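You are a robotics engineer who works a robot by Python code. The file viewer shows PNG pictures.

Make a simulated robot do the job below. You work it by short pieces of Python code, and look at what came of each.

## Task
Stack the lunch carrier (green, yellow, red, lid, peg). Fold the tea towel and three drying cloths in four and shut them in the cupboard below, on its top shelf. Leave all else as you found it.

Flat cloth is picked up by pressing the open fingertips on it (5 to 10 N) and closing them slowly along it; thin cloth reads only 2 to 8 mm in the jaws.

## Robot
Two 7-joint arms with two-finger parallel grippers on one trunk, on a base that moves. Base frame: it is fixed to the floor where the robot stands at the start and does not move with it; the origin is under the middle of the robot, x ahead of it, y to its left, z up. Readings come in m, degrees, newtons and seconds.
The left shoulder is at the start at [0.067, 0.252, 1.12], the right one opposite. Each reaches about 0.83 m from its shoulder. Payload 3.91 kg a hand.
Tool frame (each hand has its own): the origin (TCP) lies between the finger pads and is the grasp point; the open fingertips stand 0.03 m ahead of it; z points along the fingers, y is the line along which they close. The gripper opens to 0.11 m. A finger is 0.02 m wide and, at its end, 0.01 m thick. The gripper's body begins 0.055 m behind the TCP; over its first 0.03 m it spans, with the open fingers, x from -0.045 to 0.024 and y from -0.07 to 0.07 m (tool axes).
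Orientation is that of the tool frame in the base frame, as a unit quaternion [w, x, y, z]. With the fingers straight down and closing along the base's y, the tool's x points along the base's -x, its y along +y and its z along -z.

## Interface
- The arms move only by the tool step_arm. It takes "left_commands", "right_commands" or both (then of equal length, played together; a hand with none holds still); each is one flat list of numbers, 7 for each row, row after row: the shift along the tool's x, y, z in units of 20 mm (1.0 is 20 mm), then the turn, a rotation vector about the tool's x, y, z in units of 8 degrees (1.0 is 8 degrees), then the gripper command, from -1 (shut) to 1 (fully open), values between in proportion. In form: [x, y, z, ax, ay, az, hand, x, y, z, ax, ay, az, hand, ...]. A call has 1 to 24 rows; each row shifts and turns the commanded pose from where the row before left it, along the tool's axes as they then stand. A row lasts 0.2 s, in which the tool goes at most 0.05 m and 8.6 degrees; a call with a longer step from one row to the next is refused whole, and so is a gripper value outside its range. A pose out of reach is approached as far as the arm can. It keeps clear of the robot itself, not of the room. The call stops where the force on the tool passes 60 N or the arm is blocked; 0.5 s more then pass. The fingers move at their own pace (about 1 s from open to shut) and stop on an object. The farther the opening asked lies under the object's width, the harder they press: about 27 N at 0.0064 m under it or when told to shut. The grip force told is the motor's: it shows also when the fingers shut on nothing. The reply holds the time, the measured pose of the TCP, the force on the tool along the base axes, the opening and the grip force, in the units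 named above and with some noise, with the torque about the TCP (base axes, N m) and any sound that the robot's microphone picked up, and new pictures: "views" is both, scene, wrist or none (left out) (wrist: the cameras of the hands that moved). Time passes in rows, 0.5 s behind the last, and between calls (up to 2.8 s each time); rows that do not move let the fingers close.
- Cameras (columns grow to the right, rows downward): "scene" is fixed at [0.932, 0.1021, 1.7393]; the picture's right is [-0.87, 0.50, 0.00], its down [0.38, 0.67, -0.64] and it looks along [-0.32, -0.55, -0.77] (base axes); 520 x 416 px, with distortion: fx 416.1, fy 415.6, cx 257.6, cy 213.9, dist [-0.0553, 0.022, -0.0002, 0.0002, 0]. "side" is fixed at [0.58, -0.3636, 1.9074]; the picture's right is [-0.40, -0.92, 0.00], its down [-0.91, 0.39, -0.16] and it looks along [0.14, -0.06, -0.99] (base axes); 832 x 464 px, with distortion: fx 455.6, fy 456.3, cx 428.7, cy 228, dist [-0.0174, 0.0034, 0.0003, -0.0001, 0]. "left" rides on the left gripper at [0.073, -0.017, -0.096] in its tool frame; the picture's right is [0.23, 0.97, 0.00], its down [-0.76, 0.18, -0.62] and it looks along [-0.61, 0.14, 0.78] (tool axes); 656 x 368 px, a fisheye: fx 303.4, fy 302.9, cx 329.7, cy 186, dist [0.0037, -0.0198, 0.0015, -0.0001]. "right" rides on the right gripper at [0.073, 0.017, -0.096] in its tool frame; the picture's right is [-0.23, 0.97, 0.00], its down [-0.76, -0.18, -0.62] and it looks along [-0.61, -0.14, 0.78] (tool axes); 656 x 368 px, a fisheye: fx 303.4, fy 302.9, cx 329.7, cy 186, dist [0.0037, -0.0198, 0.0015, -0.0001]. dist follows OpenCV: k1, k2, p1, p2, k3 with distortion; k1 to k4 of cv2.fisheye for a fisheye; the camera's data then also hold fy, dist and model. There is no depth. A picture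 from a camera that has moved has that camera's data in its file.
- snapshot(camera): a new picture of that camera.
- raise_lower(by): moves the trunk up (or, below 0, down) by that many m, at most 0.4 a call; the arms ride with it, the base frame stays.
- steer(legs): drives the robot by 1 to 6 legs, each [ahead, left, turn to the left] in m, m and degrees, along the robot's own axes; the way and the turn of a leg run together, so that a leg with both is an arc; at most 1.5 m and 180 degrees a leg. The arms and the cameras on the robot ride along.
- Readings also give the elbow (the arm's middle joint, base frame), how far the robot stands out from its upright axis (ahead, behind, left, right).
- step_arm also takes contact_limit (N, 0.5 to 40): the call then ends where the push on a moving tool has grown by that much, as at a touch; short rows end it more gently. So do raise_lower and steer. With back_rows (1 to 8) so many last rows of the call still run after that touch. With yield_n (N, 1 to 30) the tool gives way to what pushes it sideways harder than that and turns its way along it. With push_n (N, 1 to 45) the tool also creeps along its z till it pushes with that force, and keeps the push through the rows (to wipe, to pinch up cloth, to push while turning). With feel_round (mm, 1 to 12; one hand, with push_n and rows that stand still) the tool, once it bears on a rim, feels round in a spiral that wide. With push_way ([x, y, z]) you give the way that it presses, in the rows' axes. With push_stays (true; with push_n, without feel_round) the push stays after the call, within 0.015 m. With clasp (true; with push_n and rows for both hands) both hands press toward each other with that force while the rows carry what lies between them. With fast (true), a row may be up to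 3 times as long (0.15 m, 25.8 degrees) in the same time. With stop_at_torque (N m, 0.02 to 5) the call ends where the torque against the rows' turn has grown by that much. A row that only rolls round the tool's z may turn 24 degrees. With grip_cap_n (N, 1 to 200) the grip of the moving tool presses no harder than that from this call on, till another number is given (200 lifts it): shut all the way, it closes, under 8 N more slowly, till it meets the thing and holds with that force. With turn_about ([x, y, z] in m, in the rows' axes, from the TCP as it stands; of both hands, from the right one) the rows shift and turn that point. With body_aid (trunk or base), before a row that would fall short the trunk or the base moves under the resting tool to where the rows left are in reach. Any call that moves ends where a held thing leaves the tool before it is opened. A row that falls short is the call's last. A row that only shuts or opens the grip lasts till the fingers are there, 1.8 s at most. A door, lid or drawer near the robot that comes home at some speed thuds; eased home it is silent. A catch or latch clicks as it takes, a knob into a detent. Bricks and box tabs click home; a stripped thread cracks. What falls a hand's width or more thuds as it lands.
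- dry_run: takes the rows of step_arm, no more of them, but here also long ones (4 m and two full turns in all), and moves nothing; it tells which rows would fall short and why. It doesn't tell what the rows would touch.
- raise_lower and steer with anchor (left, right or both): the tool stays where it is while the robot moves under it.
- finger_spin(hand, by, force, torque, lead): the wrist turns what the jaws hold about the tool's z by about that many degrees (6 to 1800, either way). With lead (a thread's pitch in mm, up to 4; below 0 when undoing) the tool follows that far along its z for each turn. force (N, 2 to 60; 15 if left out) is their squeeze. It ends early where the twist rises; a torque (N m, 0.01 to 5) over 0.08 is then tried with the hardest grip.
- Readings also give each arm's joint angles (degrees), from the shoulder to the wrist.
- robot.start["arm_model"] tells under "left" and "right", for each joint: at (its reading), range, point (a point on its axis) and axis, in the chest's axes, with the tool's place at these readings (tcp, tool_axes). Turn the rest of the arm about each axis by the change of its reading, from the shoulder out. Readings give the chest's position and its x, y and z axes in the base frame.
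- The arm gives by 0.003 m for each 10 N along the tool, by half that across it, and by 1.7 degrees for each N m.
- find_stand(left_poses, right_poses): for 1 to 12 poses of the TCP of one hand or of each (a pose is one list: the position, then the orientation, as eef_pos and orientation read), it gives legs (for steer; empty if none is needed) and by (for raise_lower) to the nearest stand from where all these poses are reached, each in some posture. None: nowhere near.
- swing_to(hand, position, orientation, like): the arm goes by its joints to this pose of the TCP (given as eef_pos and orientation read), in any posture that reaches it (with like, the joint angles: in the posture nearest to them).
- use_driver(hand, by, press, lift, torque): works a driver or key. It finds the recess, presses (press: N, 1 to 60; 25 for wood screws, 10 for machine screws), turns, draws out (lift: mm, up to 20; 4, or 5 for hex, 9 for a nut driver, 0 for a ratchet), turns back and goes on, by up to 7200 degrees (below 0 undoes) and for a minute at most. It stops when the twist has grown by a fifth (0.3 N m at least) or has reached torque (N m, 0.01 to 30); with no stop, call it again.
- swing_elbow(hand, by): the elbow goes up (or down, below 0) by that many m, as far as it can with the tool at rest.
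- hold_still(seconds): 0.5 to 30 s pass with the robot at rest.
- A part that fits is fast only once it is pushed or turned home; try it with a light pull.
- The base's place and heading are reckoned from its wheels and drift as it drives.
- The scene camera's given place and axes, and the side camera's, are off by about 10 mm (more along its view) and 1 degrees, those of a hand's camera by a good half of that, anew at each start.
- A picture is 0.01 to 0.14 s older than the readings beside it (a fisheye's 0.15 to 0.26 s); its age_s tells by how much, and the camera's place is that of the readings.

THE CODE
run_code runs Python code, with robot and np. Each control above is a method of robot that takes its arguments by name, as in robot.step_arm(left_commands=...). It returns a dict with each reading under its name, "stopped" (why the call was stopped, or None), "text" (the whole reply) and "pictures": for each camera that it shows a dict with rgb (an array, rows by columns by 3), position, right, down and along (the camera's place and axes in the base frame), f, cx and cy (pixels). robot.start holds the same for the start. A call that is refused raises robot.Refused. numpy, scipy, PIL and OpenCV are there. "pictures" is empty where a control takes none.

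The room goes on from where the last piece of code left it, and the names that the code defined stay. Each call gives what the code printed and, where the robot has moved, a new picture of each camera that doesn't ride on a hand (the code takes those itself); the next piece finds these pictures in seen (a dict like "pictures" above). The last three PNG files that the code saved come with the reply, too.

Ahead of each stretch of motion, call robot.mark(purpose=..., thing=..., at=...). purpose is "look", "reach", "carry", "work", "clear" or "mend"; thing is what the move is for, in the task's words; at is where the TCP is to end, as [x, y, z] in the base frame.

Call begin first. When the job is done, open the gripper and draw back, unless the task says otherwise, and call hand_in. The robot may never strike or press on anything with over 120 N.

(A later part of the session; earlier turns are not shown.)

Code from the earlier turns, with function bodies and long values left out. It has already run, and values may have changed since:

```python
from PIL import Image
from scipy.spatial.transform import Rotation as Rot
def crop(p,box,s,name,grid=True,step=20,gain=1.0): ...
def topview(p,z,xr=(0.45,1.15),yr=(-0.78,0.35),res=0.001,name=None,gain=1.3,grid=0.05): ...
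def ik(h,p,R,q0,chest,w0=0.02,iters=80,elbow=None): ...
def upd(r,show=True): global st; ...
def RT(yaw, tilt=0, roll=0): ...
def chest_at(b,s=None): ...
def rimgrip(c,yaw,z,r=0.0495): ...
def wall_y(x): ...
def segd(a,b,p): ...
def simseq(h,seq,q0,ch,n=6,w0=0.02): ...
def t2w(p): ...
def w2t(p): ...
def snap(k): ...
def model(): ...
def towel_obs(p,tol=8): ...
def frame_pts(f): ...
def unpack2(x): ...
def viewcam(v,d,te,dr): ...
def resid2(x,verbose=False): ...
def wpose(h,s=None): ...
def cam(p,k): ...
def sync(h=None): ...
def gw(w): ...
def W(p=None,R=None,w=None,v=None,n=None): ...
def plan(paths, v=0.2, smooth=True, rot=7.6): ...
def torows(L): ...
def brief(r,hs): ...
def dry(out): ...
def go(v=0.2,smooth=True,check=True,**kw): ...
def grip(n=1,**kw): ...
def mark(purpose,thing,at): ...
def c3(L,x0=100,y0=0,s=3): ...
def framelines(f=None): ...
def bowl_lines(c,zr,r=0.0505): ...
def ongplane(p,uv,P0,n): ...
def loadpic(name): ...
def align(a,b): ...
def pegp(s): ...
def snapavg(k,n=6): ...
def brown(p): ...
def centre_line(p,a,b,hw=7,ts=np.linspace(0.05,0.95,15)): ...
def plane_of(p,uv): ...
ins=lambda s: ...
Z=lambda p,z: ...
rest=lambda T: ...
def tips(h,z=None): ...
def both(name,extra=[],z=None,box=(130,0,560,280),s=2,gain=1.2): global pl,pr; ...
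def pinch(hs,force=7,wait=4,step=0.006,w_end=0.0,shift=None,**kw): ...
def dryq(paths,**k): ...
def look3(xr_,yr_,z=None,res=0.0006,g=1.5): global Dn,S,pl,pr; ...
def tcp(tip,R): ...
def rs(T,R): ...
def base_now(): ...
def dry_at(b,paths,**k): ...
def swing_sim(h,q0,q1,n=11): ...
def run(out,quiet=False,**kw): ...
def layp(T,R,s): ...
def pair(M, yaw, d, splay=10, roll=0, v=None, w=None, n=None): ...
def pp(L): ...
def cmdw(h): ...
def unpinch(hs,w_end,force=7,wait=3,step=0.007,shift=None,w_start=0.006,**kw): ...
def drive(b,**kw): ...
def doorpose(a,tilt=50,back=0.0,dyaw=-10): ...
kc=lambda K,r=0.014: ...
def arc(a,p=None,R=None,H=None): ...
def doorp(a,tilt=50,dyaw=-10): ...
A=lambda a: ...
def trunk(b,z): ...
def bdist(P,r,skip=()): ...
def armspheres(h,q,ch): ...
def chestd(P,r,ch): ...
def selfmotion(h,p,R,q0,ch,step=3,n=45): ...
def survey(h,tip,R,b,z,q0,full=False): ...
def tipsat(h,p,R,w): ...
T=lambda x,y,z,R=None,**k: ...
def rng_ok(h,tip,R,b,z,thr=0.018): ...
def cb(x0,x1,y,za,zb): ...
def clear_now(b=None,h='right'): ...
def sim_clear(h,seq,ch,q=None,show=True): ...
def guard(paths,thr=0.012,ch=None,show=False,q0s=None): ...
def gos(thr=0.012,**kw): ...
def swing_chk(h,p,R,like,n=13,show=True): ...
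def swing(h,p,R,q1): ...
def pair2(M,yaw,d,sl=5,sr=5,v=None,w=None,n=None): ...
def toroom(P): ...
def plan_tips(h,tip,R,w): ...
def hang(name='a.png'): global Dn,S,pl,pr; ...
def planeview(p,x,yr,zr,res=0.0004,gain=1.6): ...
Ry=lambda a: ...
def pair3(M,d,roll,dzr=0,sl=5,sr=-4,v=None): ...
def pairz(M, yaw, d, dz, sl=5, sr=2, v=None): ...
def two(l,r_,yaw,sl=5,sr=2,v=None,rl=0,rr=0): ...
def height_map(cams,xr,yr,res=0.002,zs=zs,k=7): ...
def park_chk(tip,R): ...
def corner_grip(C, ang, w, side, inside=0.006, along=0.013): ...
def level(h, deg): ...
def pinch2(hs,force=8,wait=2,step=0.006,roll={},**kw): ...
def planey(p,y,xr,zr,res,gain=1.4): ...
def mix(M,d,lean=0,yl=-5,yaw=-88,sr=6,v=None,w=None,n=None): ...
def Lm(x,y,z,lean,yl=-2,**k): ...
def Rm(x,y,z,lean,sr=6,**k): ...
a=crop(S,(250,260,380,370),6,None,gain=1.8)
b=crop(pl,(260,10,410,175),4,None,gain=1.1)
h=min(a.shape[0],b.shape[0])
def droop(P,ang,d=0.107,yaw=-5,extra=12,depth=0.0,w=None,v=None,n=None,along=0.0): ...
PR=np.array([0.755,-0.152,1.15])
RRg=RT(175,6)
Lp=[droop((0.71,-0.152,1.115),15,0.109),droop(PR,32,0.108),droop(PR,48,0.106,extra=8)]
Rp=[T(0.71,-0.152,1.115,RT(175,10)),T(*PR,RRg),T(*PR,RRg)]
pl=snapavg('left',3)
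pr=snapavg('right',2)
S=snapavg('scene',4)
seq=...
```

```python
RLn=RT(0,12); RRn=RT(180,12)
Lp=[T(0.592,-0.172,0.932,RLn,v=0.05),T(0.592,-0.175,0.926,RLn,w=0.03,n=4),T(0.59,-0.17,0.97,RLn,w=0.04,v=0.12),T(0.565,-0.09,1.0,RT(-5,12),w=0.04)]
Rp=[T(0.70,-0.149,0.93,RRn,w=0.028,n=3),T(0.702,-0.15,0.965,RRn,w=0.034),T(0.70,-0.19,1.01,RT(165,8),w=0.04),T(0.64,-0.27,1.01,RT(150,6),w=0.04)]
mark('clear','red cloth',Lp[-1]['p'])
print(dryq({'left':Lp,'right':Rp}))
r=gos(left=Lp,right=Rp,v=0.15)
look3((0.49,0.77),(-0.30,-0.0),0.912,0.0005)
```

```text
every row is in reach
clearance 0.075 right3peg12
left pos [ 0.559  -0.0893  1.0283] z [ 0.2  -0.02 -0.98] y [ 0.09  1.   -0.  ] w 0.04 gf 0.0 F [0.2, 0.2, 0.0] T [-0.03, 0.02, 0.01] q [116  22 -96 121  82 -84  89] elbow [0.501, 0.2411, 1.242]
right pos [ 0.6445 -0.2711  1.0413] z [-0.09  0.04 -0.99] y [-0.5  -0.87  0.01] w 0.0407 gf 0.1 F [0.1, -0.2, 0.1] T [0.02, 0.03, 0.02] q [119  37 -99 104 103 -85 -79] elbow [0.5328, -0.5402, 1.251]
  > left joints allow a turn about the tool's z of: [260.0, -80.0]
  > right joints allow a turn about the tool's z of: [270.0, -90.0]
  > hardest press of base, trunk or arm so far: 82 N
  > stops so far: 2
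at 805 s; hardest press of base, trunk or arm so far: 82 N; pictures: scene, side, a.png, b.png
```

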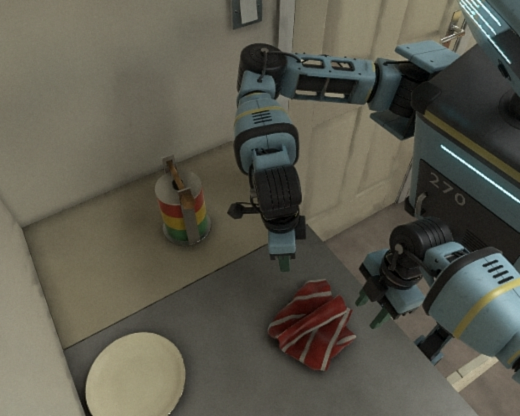

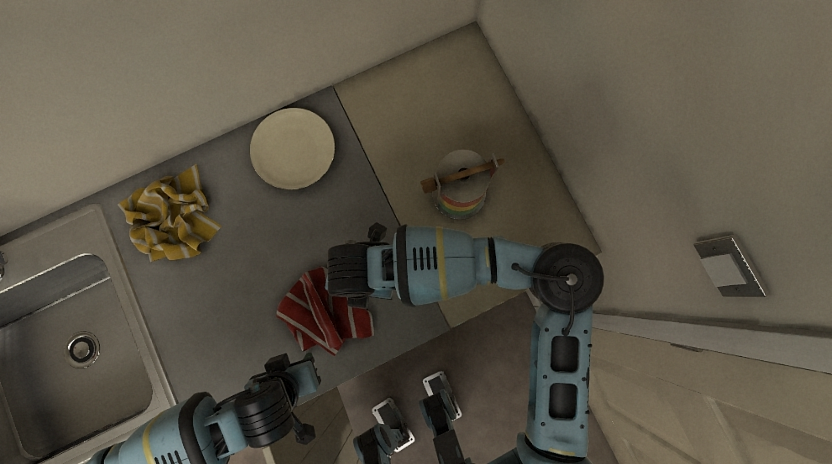

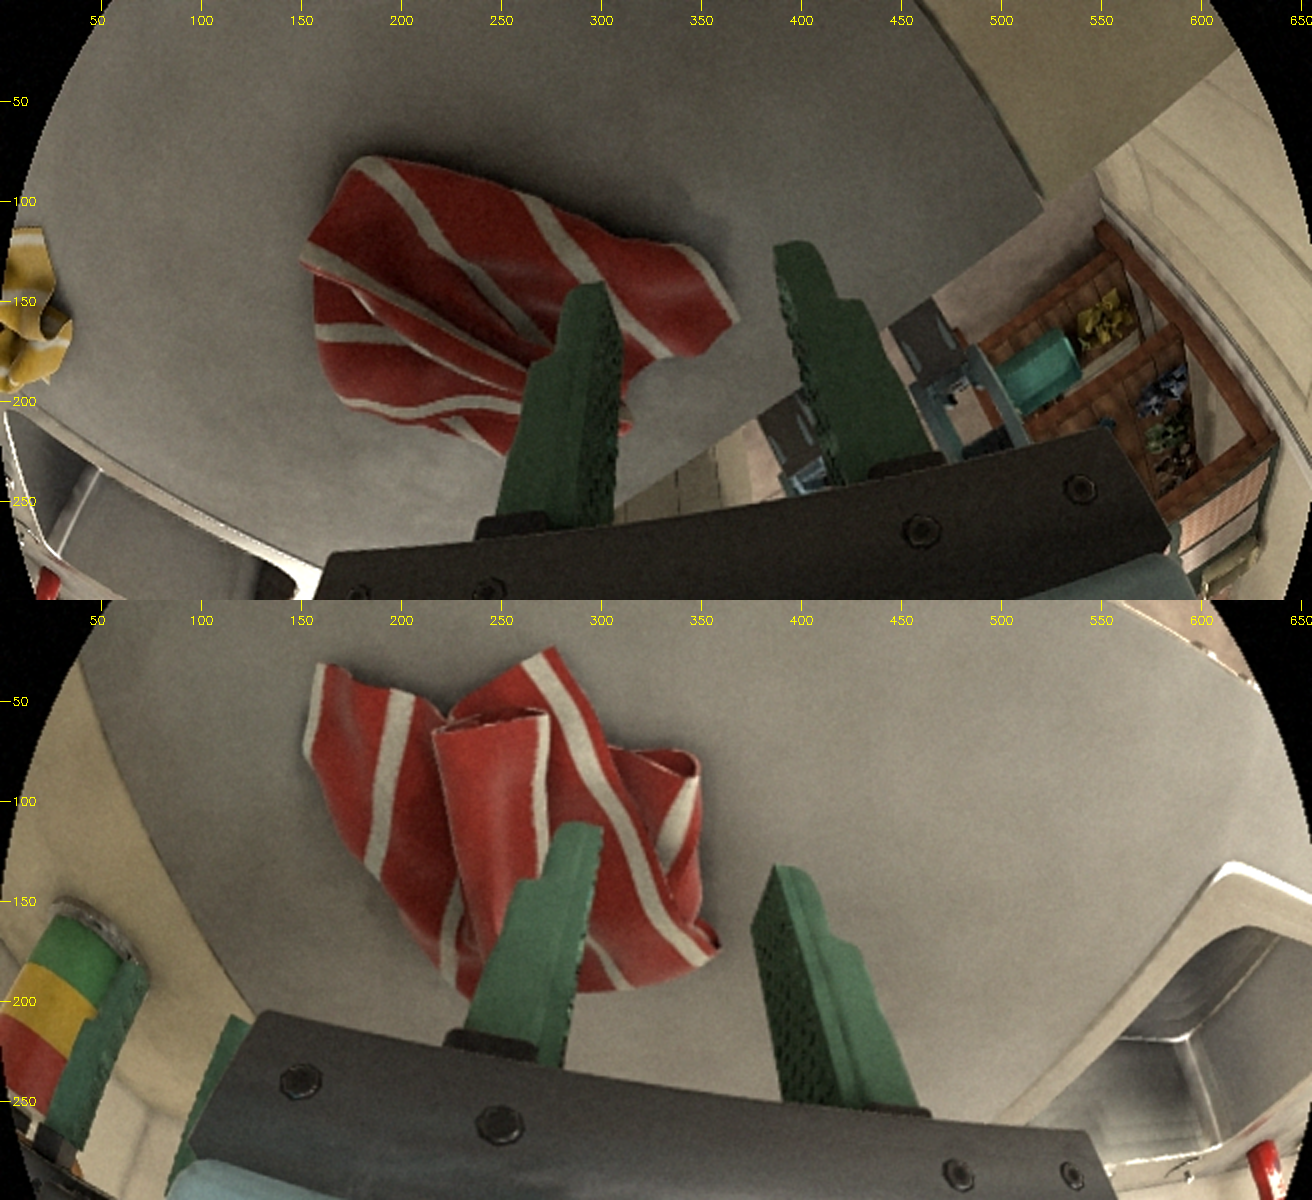

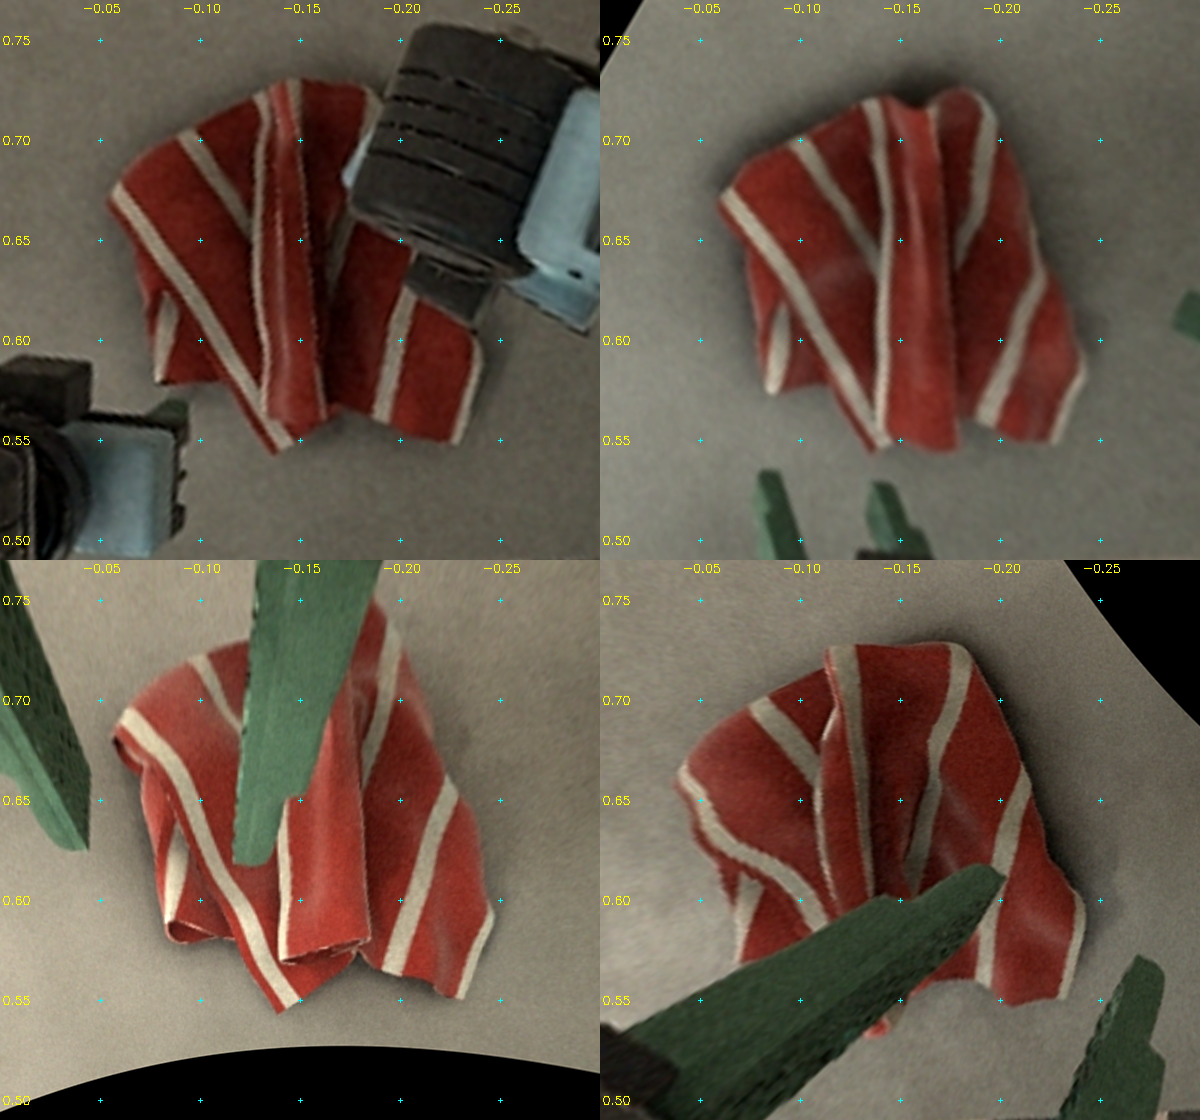

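```python
Rc=RT(165,0); tipc=np.array([0.568,-0.2075,0.919])
mark('mend','red cloth, right corner of the hem',tcp(tipc,Rc))
r=gos(right=[T(0.575,-0.222,0.965,Rc,w=0.04),T(0.568,-0.2075,0.94,Rc,w=0.04),T(*tipc,Rc,w=0.04,v=0.06)],left=[T(0.56,-0.04,1.0,RT(0,10)),T(0.56,-0.02,0.995,RT(5,10)),T(0.56,-0.02,0.995,RT(5,10))],v=0.14)
pr=snapavg('right',2); a=crop(pr,(200,30,500,230),3,None,gain=1.5)
r=pinch2(['right'],8,wait=3,step=0.0062)
r=gos(right=[T(0.567,-0.21,0.94,Rc,v=0.06)])
pr=snapavg('right',2); b=crop(pr,(200,30,500,230),3,None,gain=1.5)
Image.fromarray(np.vstack([a,b])).save('a.png')
pl=snapavg('left',2); Image.fromarray(crop(pl,(60,0,400,200),3,None,gain=1.15)).save('b.png')
```

```text
clearance 0.083 right2counter13
left pos [ 0.5549 -0.0201  1.0233] z [ 0.17  0.02 -0.99] y [-0.08  1.    0.  ] w 0.04 gf 0.1 F [0.6, -0.2, 0.3] T [0.02, 0.09, 0.01] q [115  34 -96 126  83 -85  92] elbow [0.47, 0.2991, 1.236]
right pos [ 0.5693 -0.208   0.9508] z [-0.01 -0.   -1.  ] y [-0.26 -0.96  0.  ] w 0.0407 gf 0.0 F [0.0, -0.7, 0.1] T [0.07, 0.0, 0.02] q [ 112   27 -105  116   87  -77  -71] elbow [0.558, -0.487, 1.2149]
  > left joints allow a turn about the tool's z of: [260.0, -80.0]
  > right joints allow a turn about the tool's z of: [240.0, -100.0]
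  > hardest press of base, trunk or arm so far: 82 N
  > stops so far: 2
right pos [ 0.569  -0.2074  0.9437] z [-0.   -0.01 -1.  ] y [-0.25 -0.97  0.01] w 0.0024 gf 26.2 F [-1.7, -1.2, 9.2] T [0.14, -0.04, 0.03] q [ 111   27 -105  116   86  -77  -71] elbow [0.5592, -0.4851, 1.21]
  > left_mean force: [0.71, -0.3, 0.29]
  > right_mean force: [0.05, -0.42, 6.66]
  > right joints allow a turn about the tool's z of: [240.0, -100.0]
  > hardest press of base, trunk or arm so far: 82 N
  > stops so far: 2
clearance 0.092 right0counter14
right pos [ 0.567  -0.2102  0.9709] z [-0. -0. -1.] y [-0.26 -0.96  0.  ] w 0.0024 gf 25.7 F [0.0, -0.7, -0.4] T [0.09, 0.0, 0.02] q [ 113   28 -103  118   89  -79  -71] elbow [0.5561, -0.4929, 1.224]
  > right joints allow a turn about the tool's z of: [240.0, -100.0]
  > hardest press of base, trunk or arm so far: 82 N
  > stops so far: 2
at 813 s; hardest press of base, trunk or arm so far: 82 N; pictures: scene, side, a.png, b.png
```

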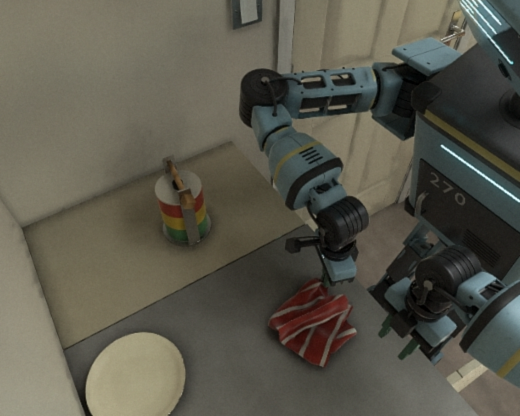

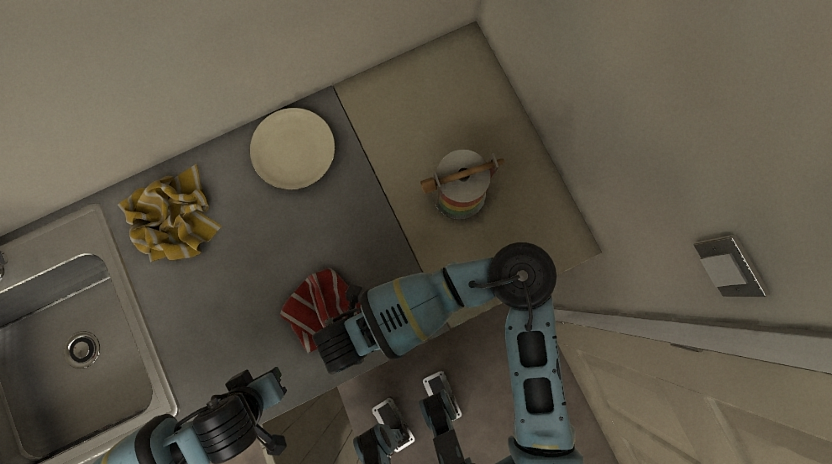

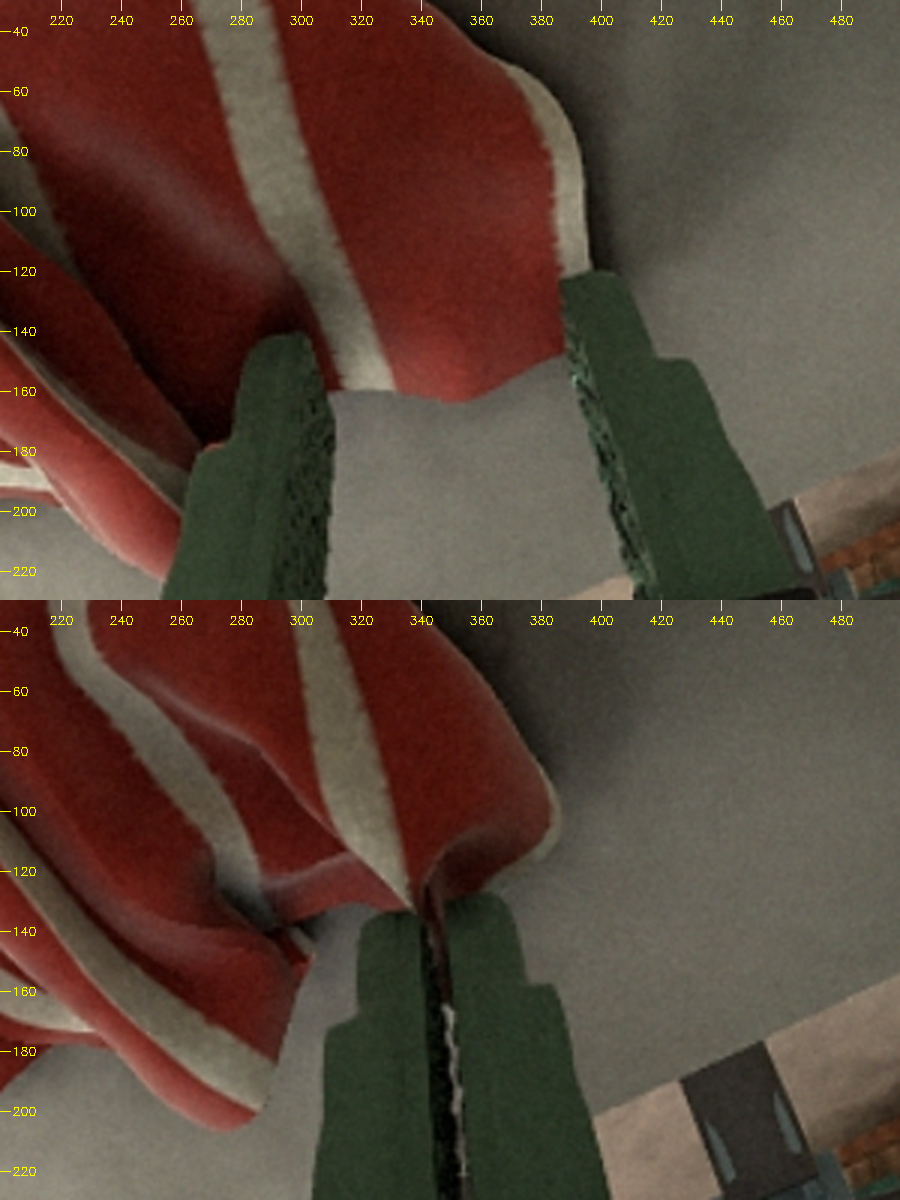

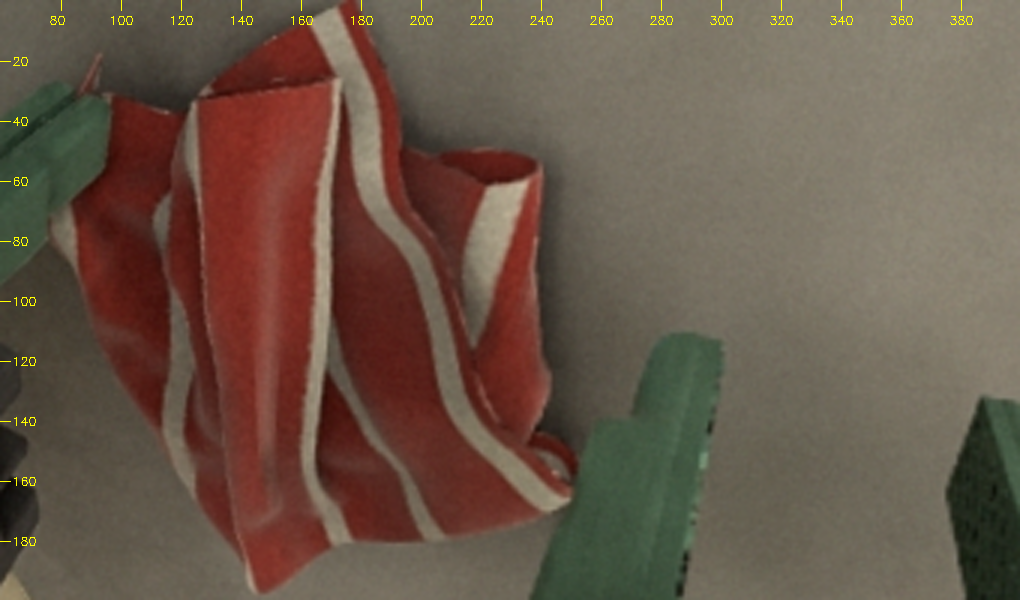

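```python
r=gos(right=[T(0.562,-0.225,0.99,RT(168,0,3)),T(0.555,-0.265,1.035,RT(172,0,8)),T(0.55,-0.315,1.005,RT(175,0,12))],left=[T(0.56,-0.04,0.99,RT(10,10)),T(0.56,-0.07,0.985,RT(16,10)),T(0.56,-0.10,0.98,RT(22,10))],v=0.12)
look3((0.49,0.77),(-0.34,-0.04),0.911,0.0005)
```

```text
clearance 0.018 right2frame4
left pos [ 0.5554 -0.1022  1.0087] z [ 0.16  0.07 -0.99] y [-0.37  0.93  0.01] w 0.04 gf 0.0 F [0.6, 0.5, -0.1] T [-0.07, 0.08, 0.0] q [112  17 -96 116  83 -89 116] elbow [0.5129, 0.2098, 1.2261]
right pos [ 0.5495 -0.3211  1.0348] z [ 0.02  0.21 -0.98] y [-0.09 -0.97 -0.21] w 0.0024 gf 25.6 F [-0.5, 0.0, -0.4] T [-0.01, -0.06, -0.02] q [116  58 -95 133  95 -76 -95] elbow [0.4599, -0.6371, 1.2301]
  > left joints allow a turn about the tool's z of: [280.0, -60.0]
  > right joints allow a turn about the tool's z of: [270.0, -70.0]
  > hardest press of base, trunk or arm so far: 82 N
  > stops so far: 2
at 815 s; hardest press of base, trunk or arm so far: 82 N; pictures: scene, side, a.png, b.png
```

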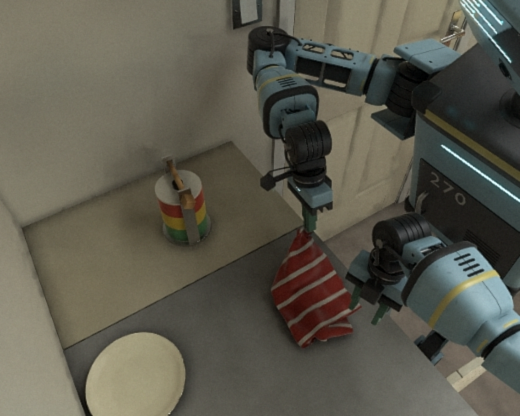

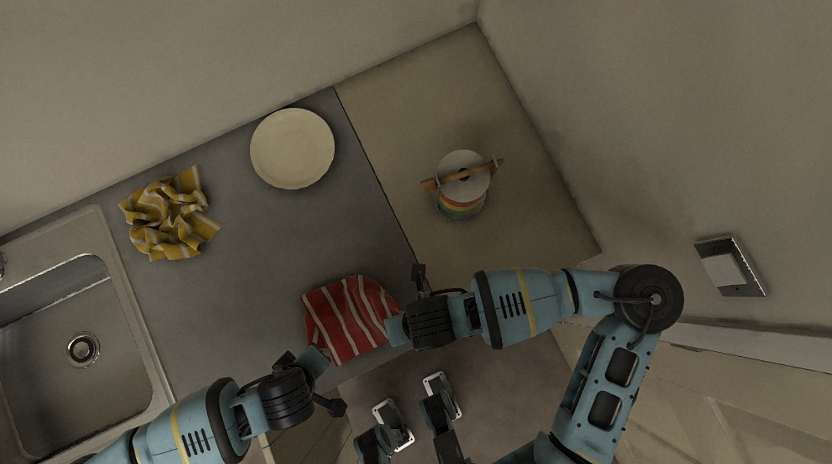

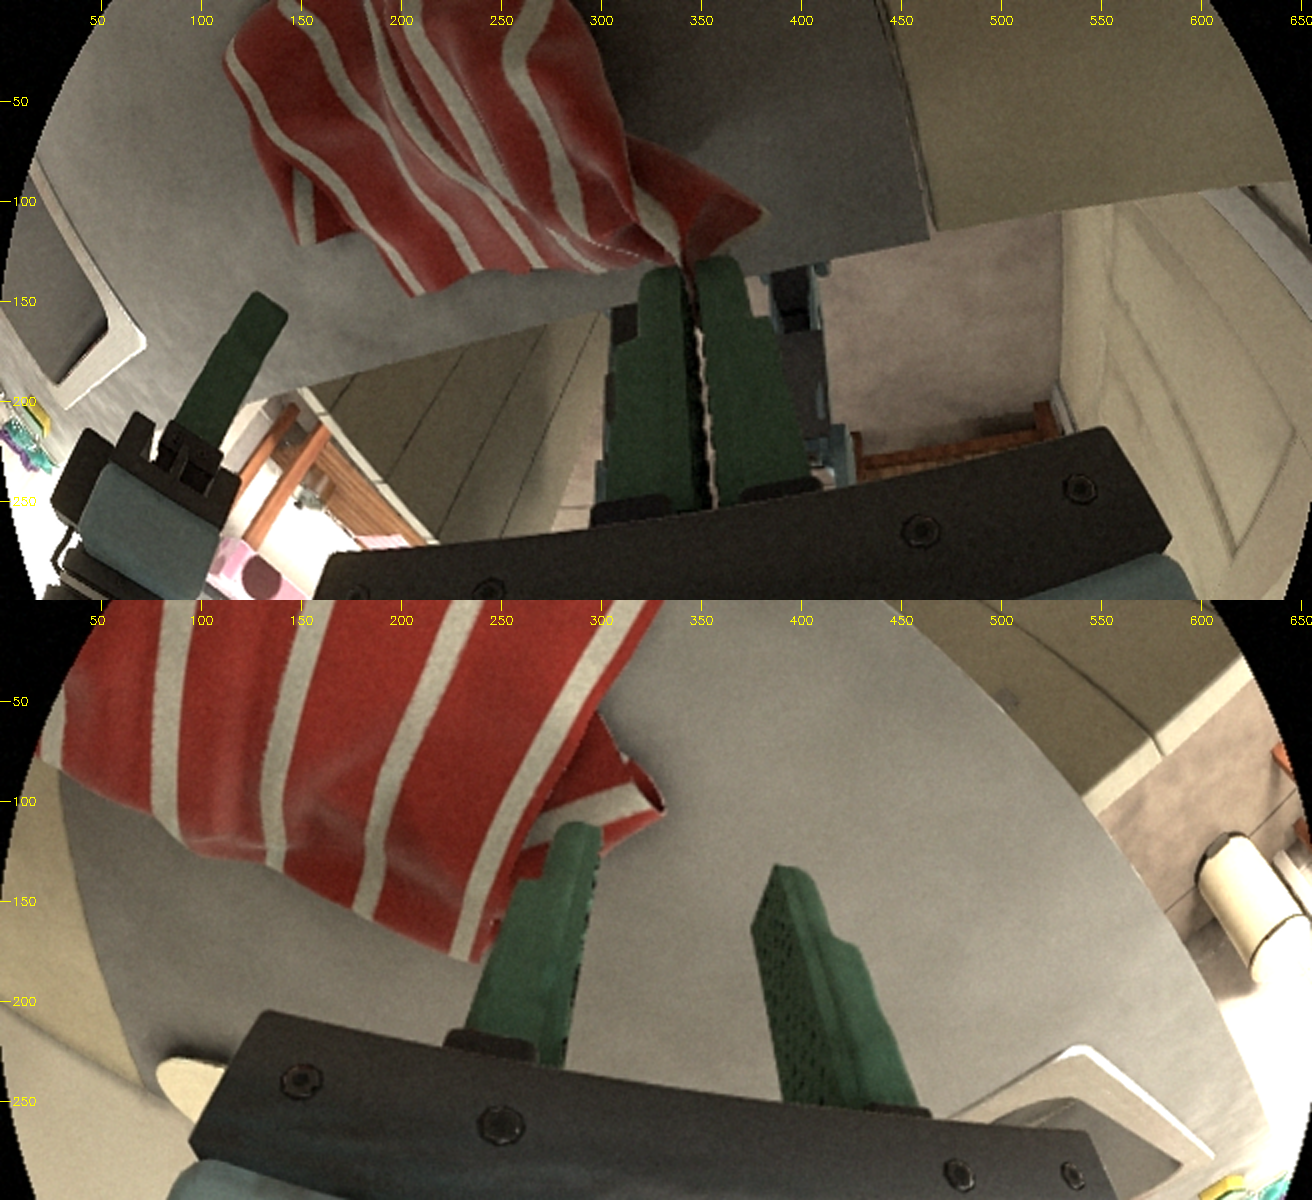

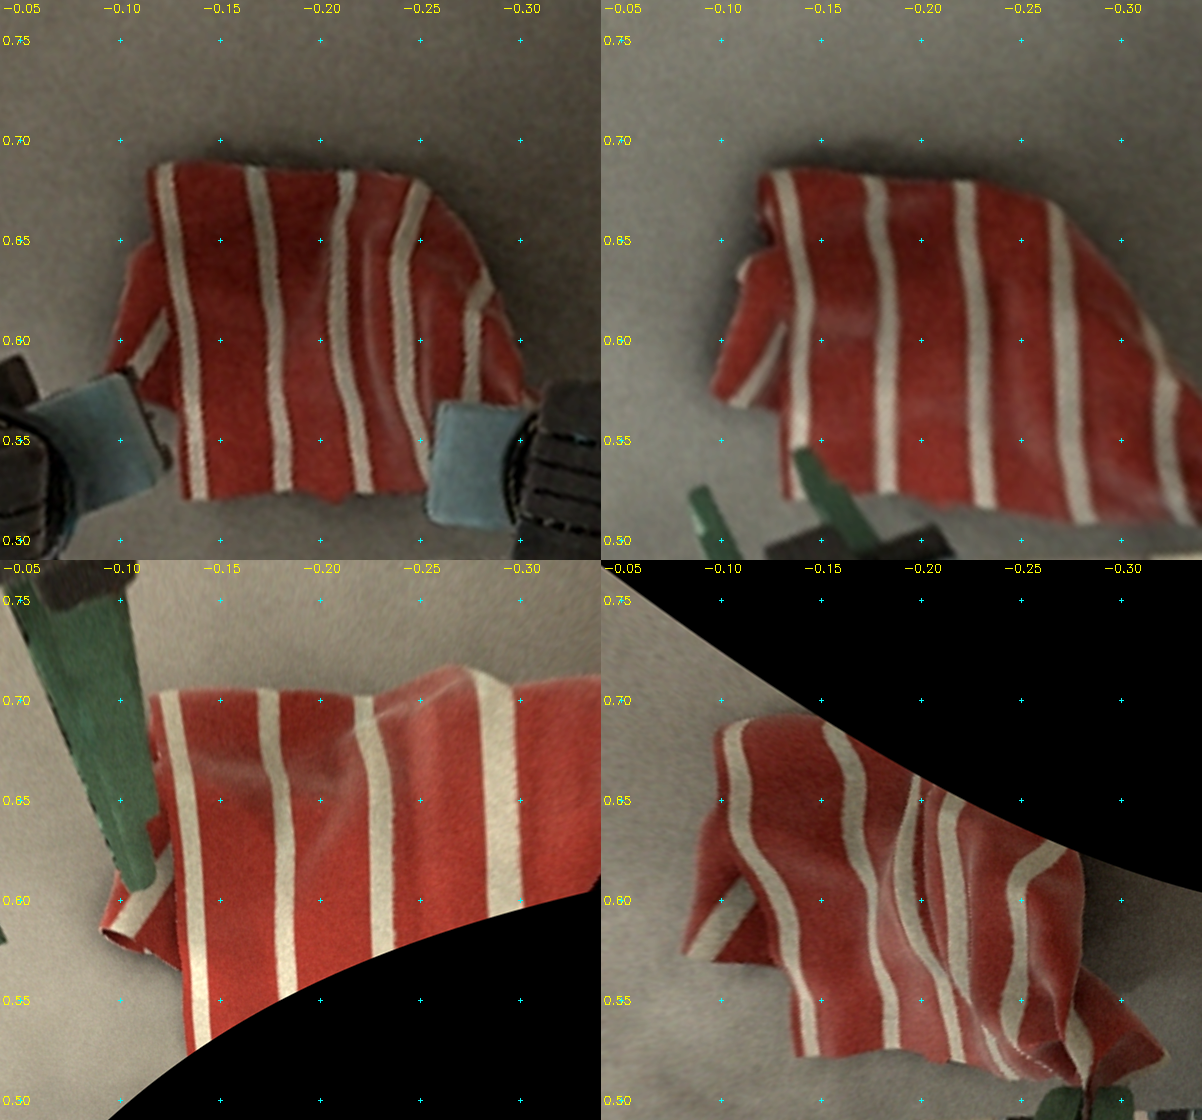

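```python
Rc=RT(2,4); tipc=np.array([0.534,-0.1605,0.916])
mark('mend','red cloth, left corner of the hem',tcp(tipc,Rc))
Lp=[T(0.54,-0.15,0.95,Rc,w=0.04),T(*tipc,Rc,w=0.04,v=0.06)]; Rp=[T(0.548,-0.305,1.008,RT(176,0,10)),T(0.546,-0.30,1.008,RT(177,0,10))]
print(dryq({'left':Lp,'right':Rp}))
r=gos(left=Lp,right=Rp,v=0.12)
pl=snapavg('left',2); a=crop(pl,(200,30,500,230),3,None,gain=1.15)
Image.fromarray(a).save('a.png')
```

```text
every row is in reach
clearance 0.030 right0frame4
left pos [ 0.5313 -0.1604  0.9442] z [ 0.06  0.   -1.  ] y [-0.03  1.    0.  ] w 0.04 gf 0.0 F [0.5, -0.3, 0.2] T [0.03, 0.06, 0.01] q [ 105    8 -100  110   80  -82   99] elbow [0.523, 0.1629, 1.1819]
right pos [ 0.5463 -0.3054  1.0381] z [ 0.01  0.17 -0.98] y [-0.05 -0.98 -0.17] w 0.0024 gf 26.1 F [-0.6, -0.2, -0.6] T [0.02, -0.07, -0.02] q [117  54 -95 133  96 -78 -94] elbow [0.4782, -0.62, 1.235]
  > left joints allow a turn about the tool's z of: [270.0, -80.0]
  > right joints allow a turn about the tool's z of: [260.0, -70.0]
  > hardest press of base, trunk or arm so far: 82 N
  > stops so far: 2
at 817 s; hardest press of base, trunk or arm so far: 82 N; pictures: scene, side, a.png
```

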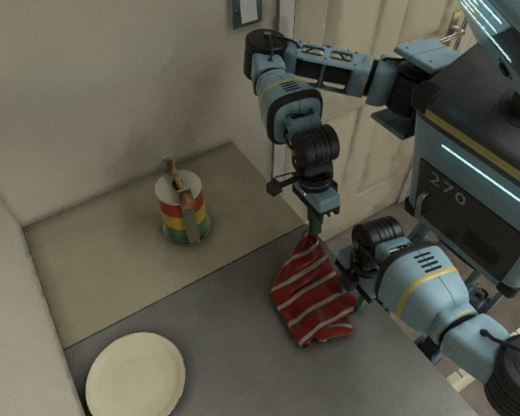

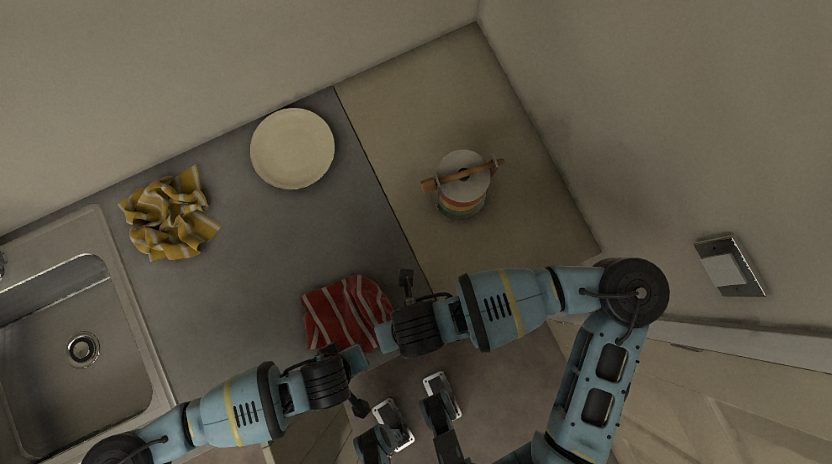

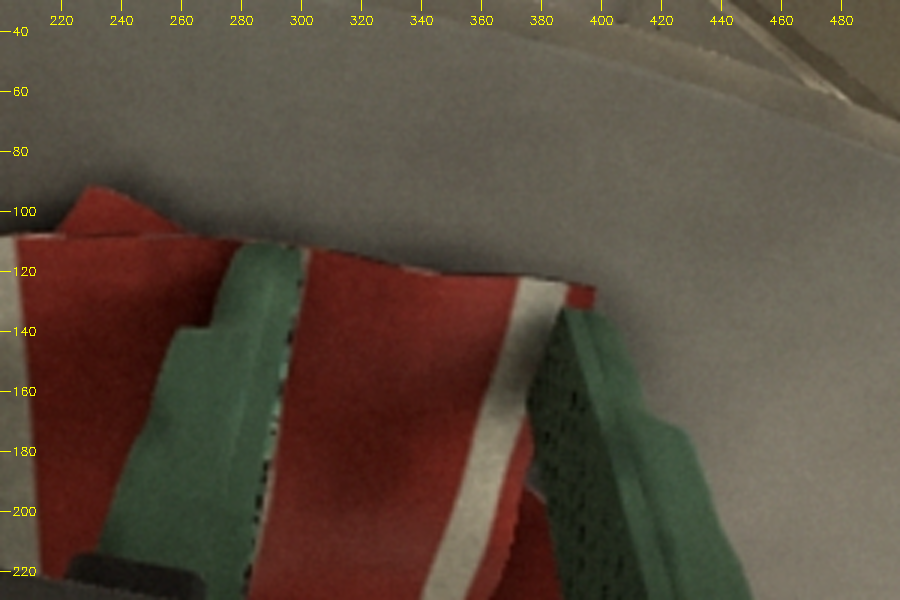

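```python
r=go(left=[T(0.528,-0.159,0.9185,Rc,w=0.04,n=2),T(0.528,-0.159,0.915,Rc,w=0.04,n=1)],smooth=False)
r=pinch(['left'],8,wait=3,step=0.0062,shift={'left':[0,-0.014,0]})
r=gos(left=[T(0.53,-0.165,0.945,Rc,v=0.06)])
pl=snapavg('left',2); pr=snapavg('right',2)
Image.fromarray(np.vstack([crop(pl,(150,30,500,230),3,None,gain=1.15),crop(pr,(80,0,430,200),3,None,gain=1.5)])).save('a.png')
```

```text
left pos [ 0.5253 -0.1582  0.9438] z [ 0.06  0.   -1.  ] y [-0.03  1.   -0.  ] w 0.04 gf 0.2 F [0.9, -0.4, 0.0] T [0.03, 0.11, 0.02] q [ 105    9 -100  111   79  -82  100] elbow [0.5232, 0.1651, 1.1811]
  > left joints allow a turn about the tool's z of: [270.0, -70.0]
  > hardest press of base, trunk or arm so far: 82 N
  > stops so far: 2
left pos [ 0.5262 -0.1723  0.9417] z [ 0.07  0.   -1.  ] y [-0.03  1.    0.  ] w 0.0024 gf 27.6 F [0.4, 1.5, 7.6] T [0.01, 0.02, 0.03] q [ 104    6 -100  109   79  -82  101] elbow [0.5241, 0.1511, 1.1781]
  > left joints allow a turn about the tool's z of: [270.0, -70.0]
  > hardest press of base, trunk or arm so far: 82 N
  > stops so far: 2
clearance 0.092 left0counter13
left pos [ 0.5269 -0.1653  0.9759] z [ 0.06  0.   -1.  ] y [-0.03  1.    0.  ] w 0.0024 gf 27.5 F [0.5, 0.2, -0.3] T [-0.05, 0.07, 0.01] q [107   8 -96 111  83 -85 100] elbow [0.524, 0.16, 1.1949]
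  > left joints allow a turn about the tool's z of: [270.0, -70.0]
  > hardest press of base, trunk or arm so far: 82 N
  > stops so far: 2
at 822 s; hardest press of base, trunk or arm so far: 82 N; pictures: scene, side, a.png
```

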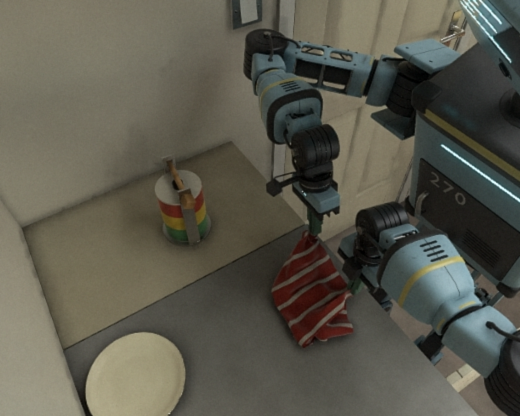

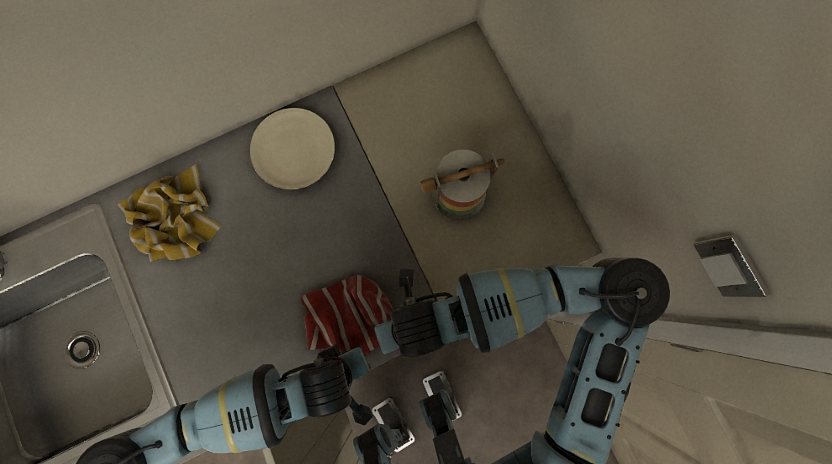

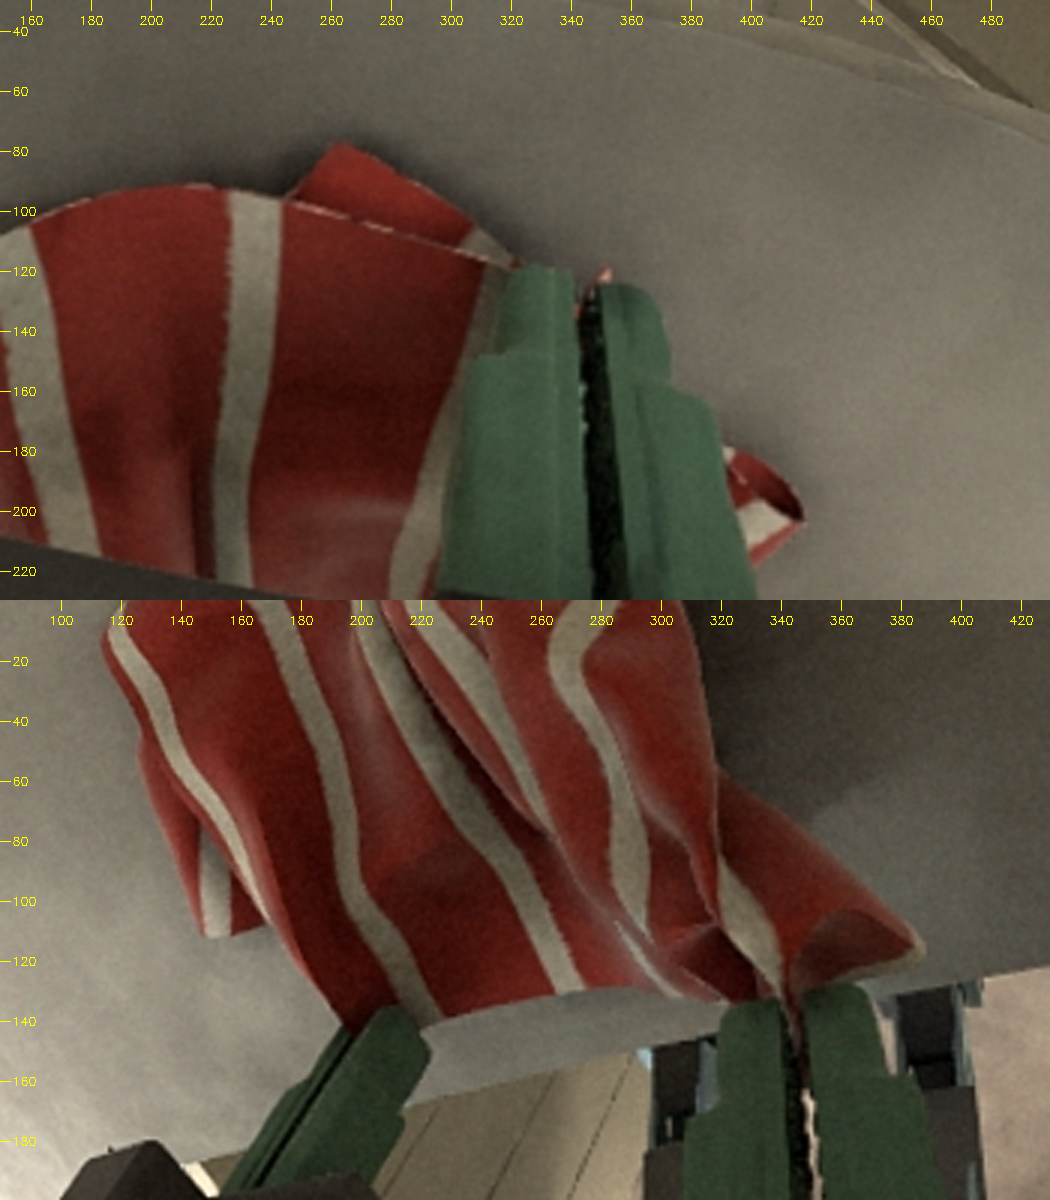

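```python
def par(M,d,lean=0,yaw=-88,sp=5,v=None,w=None,n=None):
    e=np.array([np.cos(np.radians(yaw)),np.sin(np.radians(yaw)),0]); f=np.array([-e[1],e[0],0]); Q=Rot.from_rotvec(np.radians(lean)*e).as_matrix()
    RL=Q@Rot.from_rotvec(-np.radians(sp)*f).as_matrix()@RT(yaw+90,0); RR=Q@Rot.from_rotvec(np.radians(sp)*f).as_matrix()@RT(yaw+270,0); M=np.array(M,float)
    return W(tcp(M-d/2*e,RL),RL,w,v,n),W(tcp(M+d/2*e,RR),RR,w,v,n)
a,b=par((0.55,-0.15,1.0),0.174); print(a['R'][:,2].round(2),b['R'][:,2].round(2))
up=[par((0.55,-0.20,1.06),0.168,0,sp=6),par((0.55,-0.16,1.18),0.174,-3),par((0.52,-0.146,1.27),0.174,-8)]
edge=[par((0.445,-0.146,1.262),0.174,-18,v=0.1),par((0.445,-0.146,1.185),0.174,-18,v=0.1),par((0.55,-0.146,1.16),0.174,-12,v=0.14),par((0.665,-0.146,1.11),0.174,-8,v=0.14),par((0.744,-0.146,1.058),0.174,0,v=0.11)]
back=[par((0.70,-0.146,1.05),0.174,4,v=0.08),par((0.65,-0.146,1.025),0.174,8,v=0.08),par((0.60,-0.146,0.985),0.174,8,v=0.08),par((0.562,-0.146,0.925),0.174,5,v=0.08)]
print(guard(pp(up+edge+back),None,show=True)); print(dryq(pp(up+edge))); print(dryq(pp(up+edge+back)))
```

```text
[ 0.   -0.09 -1.  ] [-0.    0.09 -1.  ]
   left 0 [ 0.547 -0.113  1.09 ] min 0.136 counter13 [115  17 -84 110  98 -90  91] elbow [0.51 0.21 1.24] err 0.000
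   left 1 [ 0.548 -0.07   1.21 ] min 0.249 door0 [ 125   21  -75  103  114 -102   85] elbow [0.49 0.23 1.3 ] err 0.000
   left 2 [ 0.521 -0.056  1.3  ] min 0.249 door0 [ 132   20  -69   95  126 -111   86] elbow [0.48 0.23 1.35] err 0.000
   left 3 [ 0.451 -0.056  1.29 ] min 0.249 door0 [ 131   22  -67  105  139 -107   97] elbow [0.47 0.24 1.34] err 0.000
   left 4 [ 0.451 -0.056  1.213] min 0.249 door0 [ 123   25  -71  115  131 -100   97] elbow [0.48 0.25 1.3 ] err 0.000
   left 5 [ 0.553 -0.056  1.189] min 0.249 door0 [ 120   22  -75  100  118 -104   82] elbow [0.49 0.24 1.28] err 0.000
   left 6 [ 0.666 -0.056  1.14 ] min 0.249 door0 [ 116   15  -80   78  105 -102   63] elbow [0.51 0.2  1.26] err 0.000
   left 7 [ 0.741 -0.056  1.088] min 0.218 counter13 [113  10 -84  65  94 -94  52] elbow [0.52 0.17 1.24] err 0.000
   left 8 [ 0.695 -0.057  1.08 ] min 0.211 counter13 [112  18 -85  84  92 -90  64] elbow [0.51 0.21 1.23] err 0.000
   left 9 [ 0.643 -0.057  1.055] min 0.185 counter13 [111  23 -87 102  86 -87  75] elbow [0.5  0.24 1.22] err 0.000
   left 10 [ 0.593 -0.057  1.015] min 0.145 counter13 [108  26 -90 113  82 -84  84] elbow [0.49 0.26 1.2 ] err 0.000
   left 11 [ 0.556 -0.057  0.955] min 0.086 counter13 [102  27 -94 118  76 -81  89] elbow [0.49 0.26 1.17] err 0.000
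   right 0 [ 0.553 -0.287  1.09 ] min 0.054 frame4 [123  51 -92 128 104 -86 -99] elbow [ 0.48 -0.61  1.26] err 0.000
   right 1 [ 0.555 -0.25   1.21 ] min 0.072 frame4 [134  40 -84 114 121 -97 -98] elbow [ 0.5  -0.56  1.32] err 0.000
   right 2 [ 0.527 -0.235  1.3  ] min 0.119 frame4 [ 141   34  -80  103  134 -106  -96] elbow [ 0.49 -0.53  1.37] err 0.000
   right 3 [ 0.457 -0.235  1.29 ] min 0.129 frame4 [ 141   36  -78  112  146 -101  -87] elbow [ 0.49 -0.54  1.37] err 0.000
   right 4 [ 0.457 -0.235  1.213] min 0.117 frame4 [135  39 -82 122 138 -93 -87] elbow [ 0.5  -0.55  1.33] err 0.000
   right 5 [ 0.559 -0.235  1.189] min 0.120 frame4 [ 130   37  -86  109  125  -97 -100] elbow [ 0.52 -0.54  1.31] err 0.000
   right 6 [ 0.672 -0.235  1.14 ] min 0.136 frame4 [ 124   32  -91   90  112  -96 -117] elbow [ 0.54 -0.51  1.28] err 0.000
   right 7 [ 0.747 -0.236  1.088] min 0.115 peg13 [ 119   28  -94   79  102  -88 -126] elbow [ 0.55 -0.49  1.26] err 0.000
   right 8 [ 0.701 -0.236  1.08 ] min 0.116 peg13 [ 120   34  -95   96   98  -84 -115] elbow [ 0.54 -0.52  1.26] err 0.000
   right 9 [ 0.649 -0.236  1.055] min 0.126 carrier7 [ 119   38  -97  112   91  -80 -104] elbow [ 0.53 -0.55  1.25] err 0.000
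   right 10 [ 0.599 -0.236  1.015] min 0.117 frame4 [ 116   40 -100  123   85  -77  -94] elbow [ 0.53 -0.56  1.24] err 0.000
   right 11 [ 0.563 -0.236  0.955] min 0.084 counter13 [ 110   40 -104  126   78  -74  -89] elbow [ 0.53 -0.55  1.21] err 0.000
(np.float64(0.05371378174302849), 'right0frame4')
left hand would fall short: row 10, 11 (row 10: the arm would meet the robot's body; short by 0.023 m and 3.0 degrees; another posture of the arm reaches the last pose)
left hand would fall short: row 7, 8 (row 7: the arm would meet the robot's body; short by 0.023 m and 3.0 degrees; another posture of the arm reaches the last pose)
at 822 s; hardest press of base, trunk or arm so far: 82 N; pictures: scene, side
```

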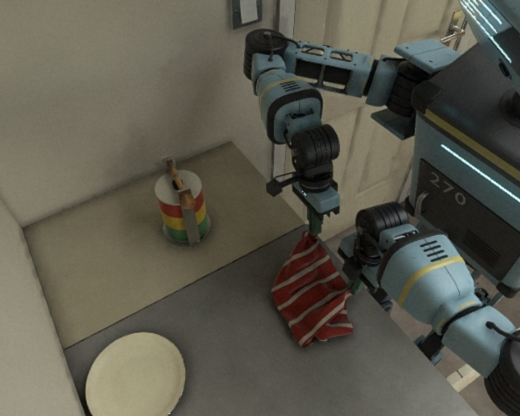

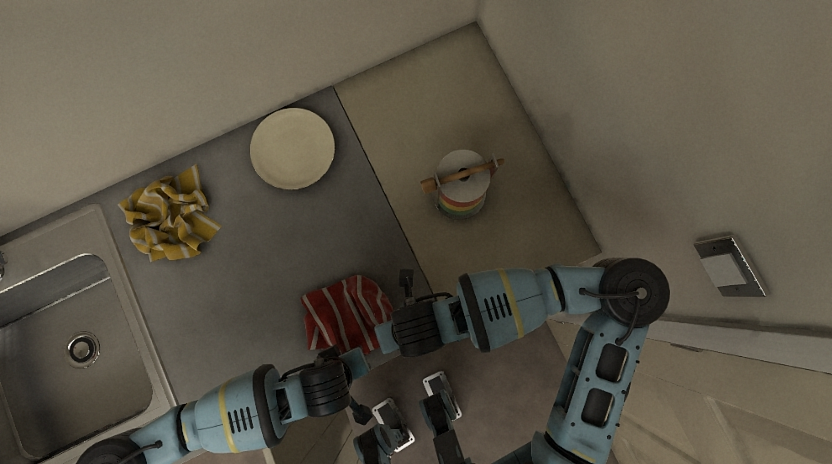

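```python
mark('work','red cloth, hang it open',up[-1][1]['p'])
r=gos(**pp(up),v=0.2)
S=snapavg('scene',3); pl=snapavg('left',2); pr=snapavg('right',2)
Image.fromarray(np.vstack([crop(pr,(0,0,656,300),2,None,step=50,gain=1.2),crop(pl,(0,0,656,300),2,None,step=50,gain=1.2)])).save('a.png')
Image.fromarray(crop(S,(290,150,470,390),4,None,gain=1.6)).save('b.png')
for x,z,ln in [(0.465,1.26,-18),(0.455,1.25,-24),(0.45,1.24,-28),(0.445,1.23,-28)]:
    print(x,z,ln,dryq(pp([par((x,-0.146,z),0.174,ln),par((x,-0.146,1.185),0.174,ln)])))
```

```text
clearance 0.054 right0frame4
left pos [ 0.5216 -0.0568  1.301 ] z [-0.14 -0.09 -0.99] y [-0.05  1.   -0.09] w 0.0022 gf 27.2 F [0.1, -0.9, -1.3] T [0.1, 0.03, -0.01] q [ 138   25  -77   97  131 -106   82] elbow [0.4532, 0.25, 1.3669]
right pos [ 0.5279 -0.2357  1.301 ] z [-0.14  0.08 -0.99] y [ 0.02 -1.   -0.09] w 0.0024 gf 25.7 F [0.0, -0.1, 0.2] T [0.02, 0.0, -0.01] q [ 141   31  -79  102  134 -105  -94] elbow [0.4998, -0.5132, 1.373]
  > left joints allow a turn about the tool's z of: [260.0, -110.0]
  > right joints allow a turn about the tool's z of: [280.0, -80.0]
  > hardest press of base, trunk or arm so far: 82 N
  > stops so far: 2
0.465 1.26 -18 every row is in reach
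0.455 1.25 -24 every row is in reach
0.45 1.24 -28 every row is in reach
0.445 1.23 -28 every row is in reach
at 827 s; hardest press of base, trunk or arm so far: 82 N; pictures: scene, side, a.png, b.png
```

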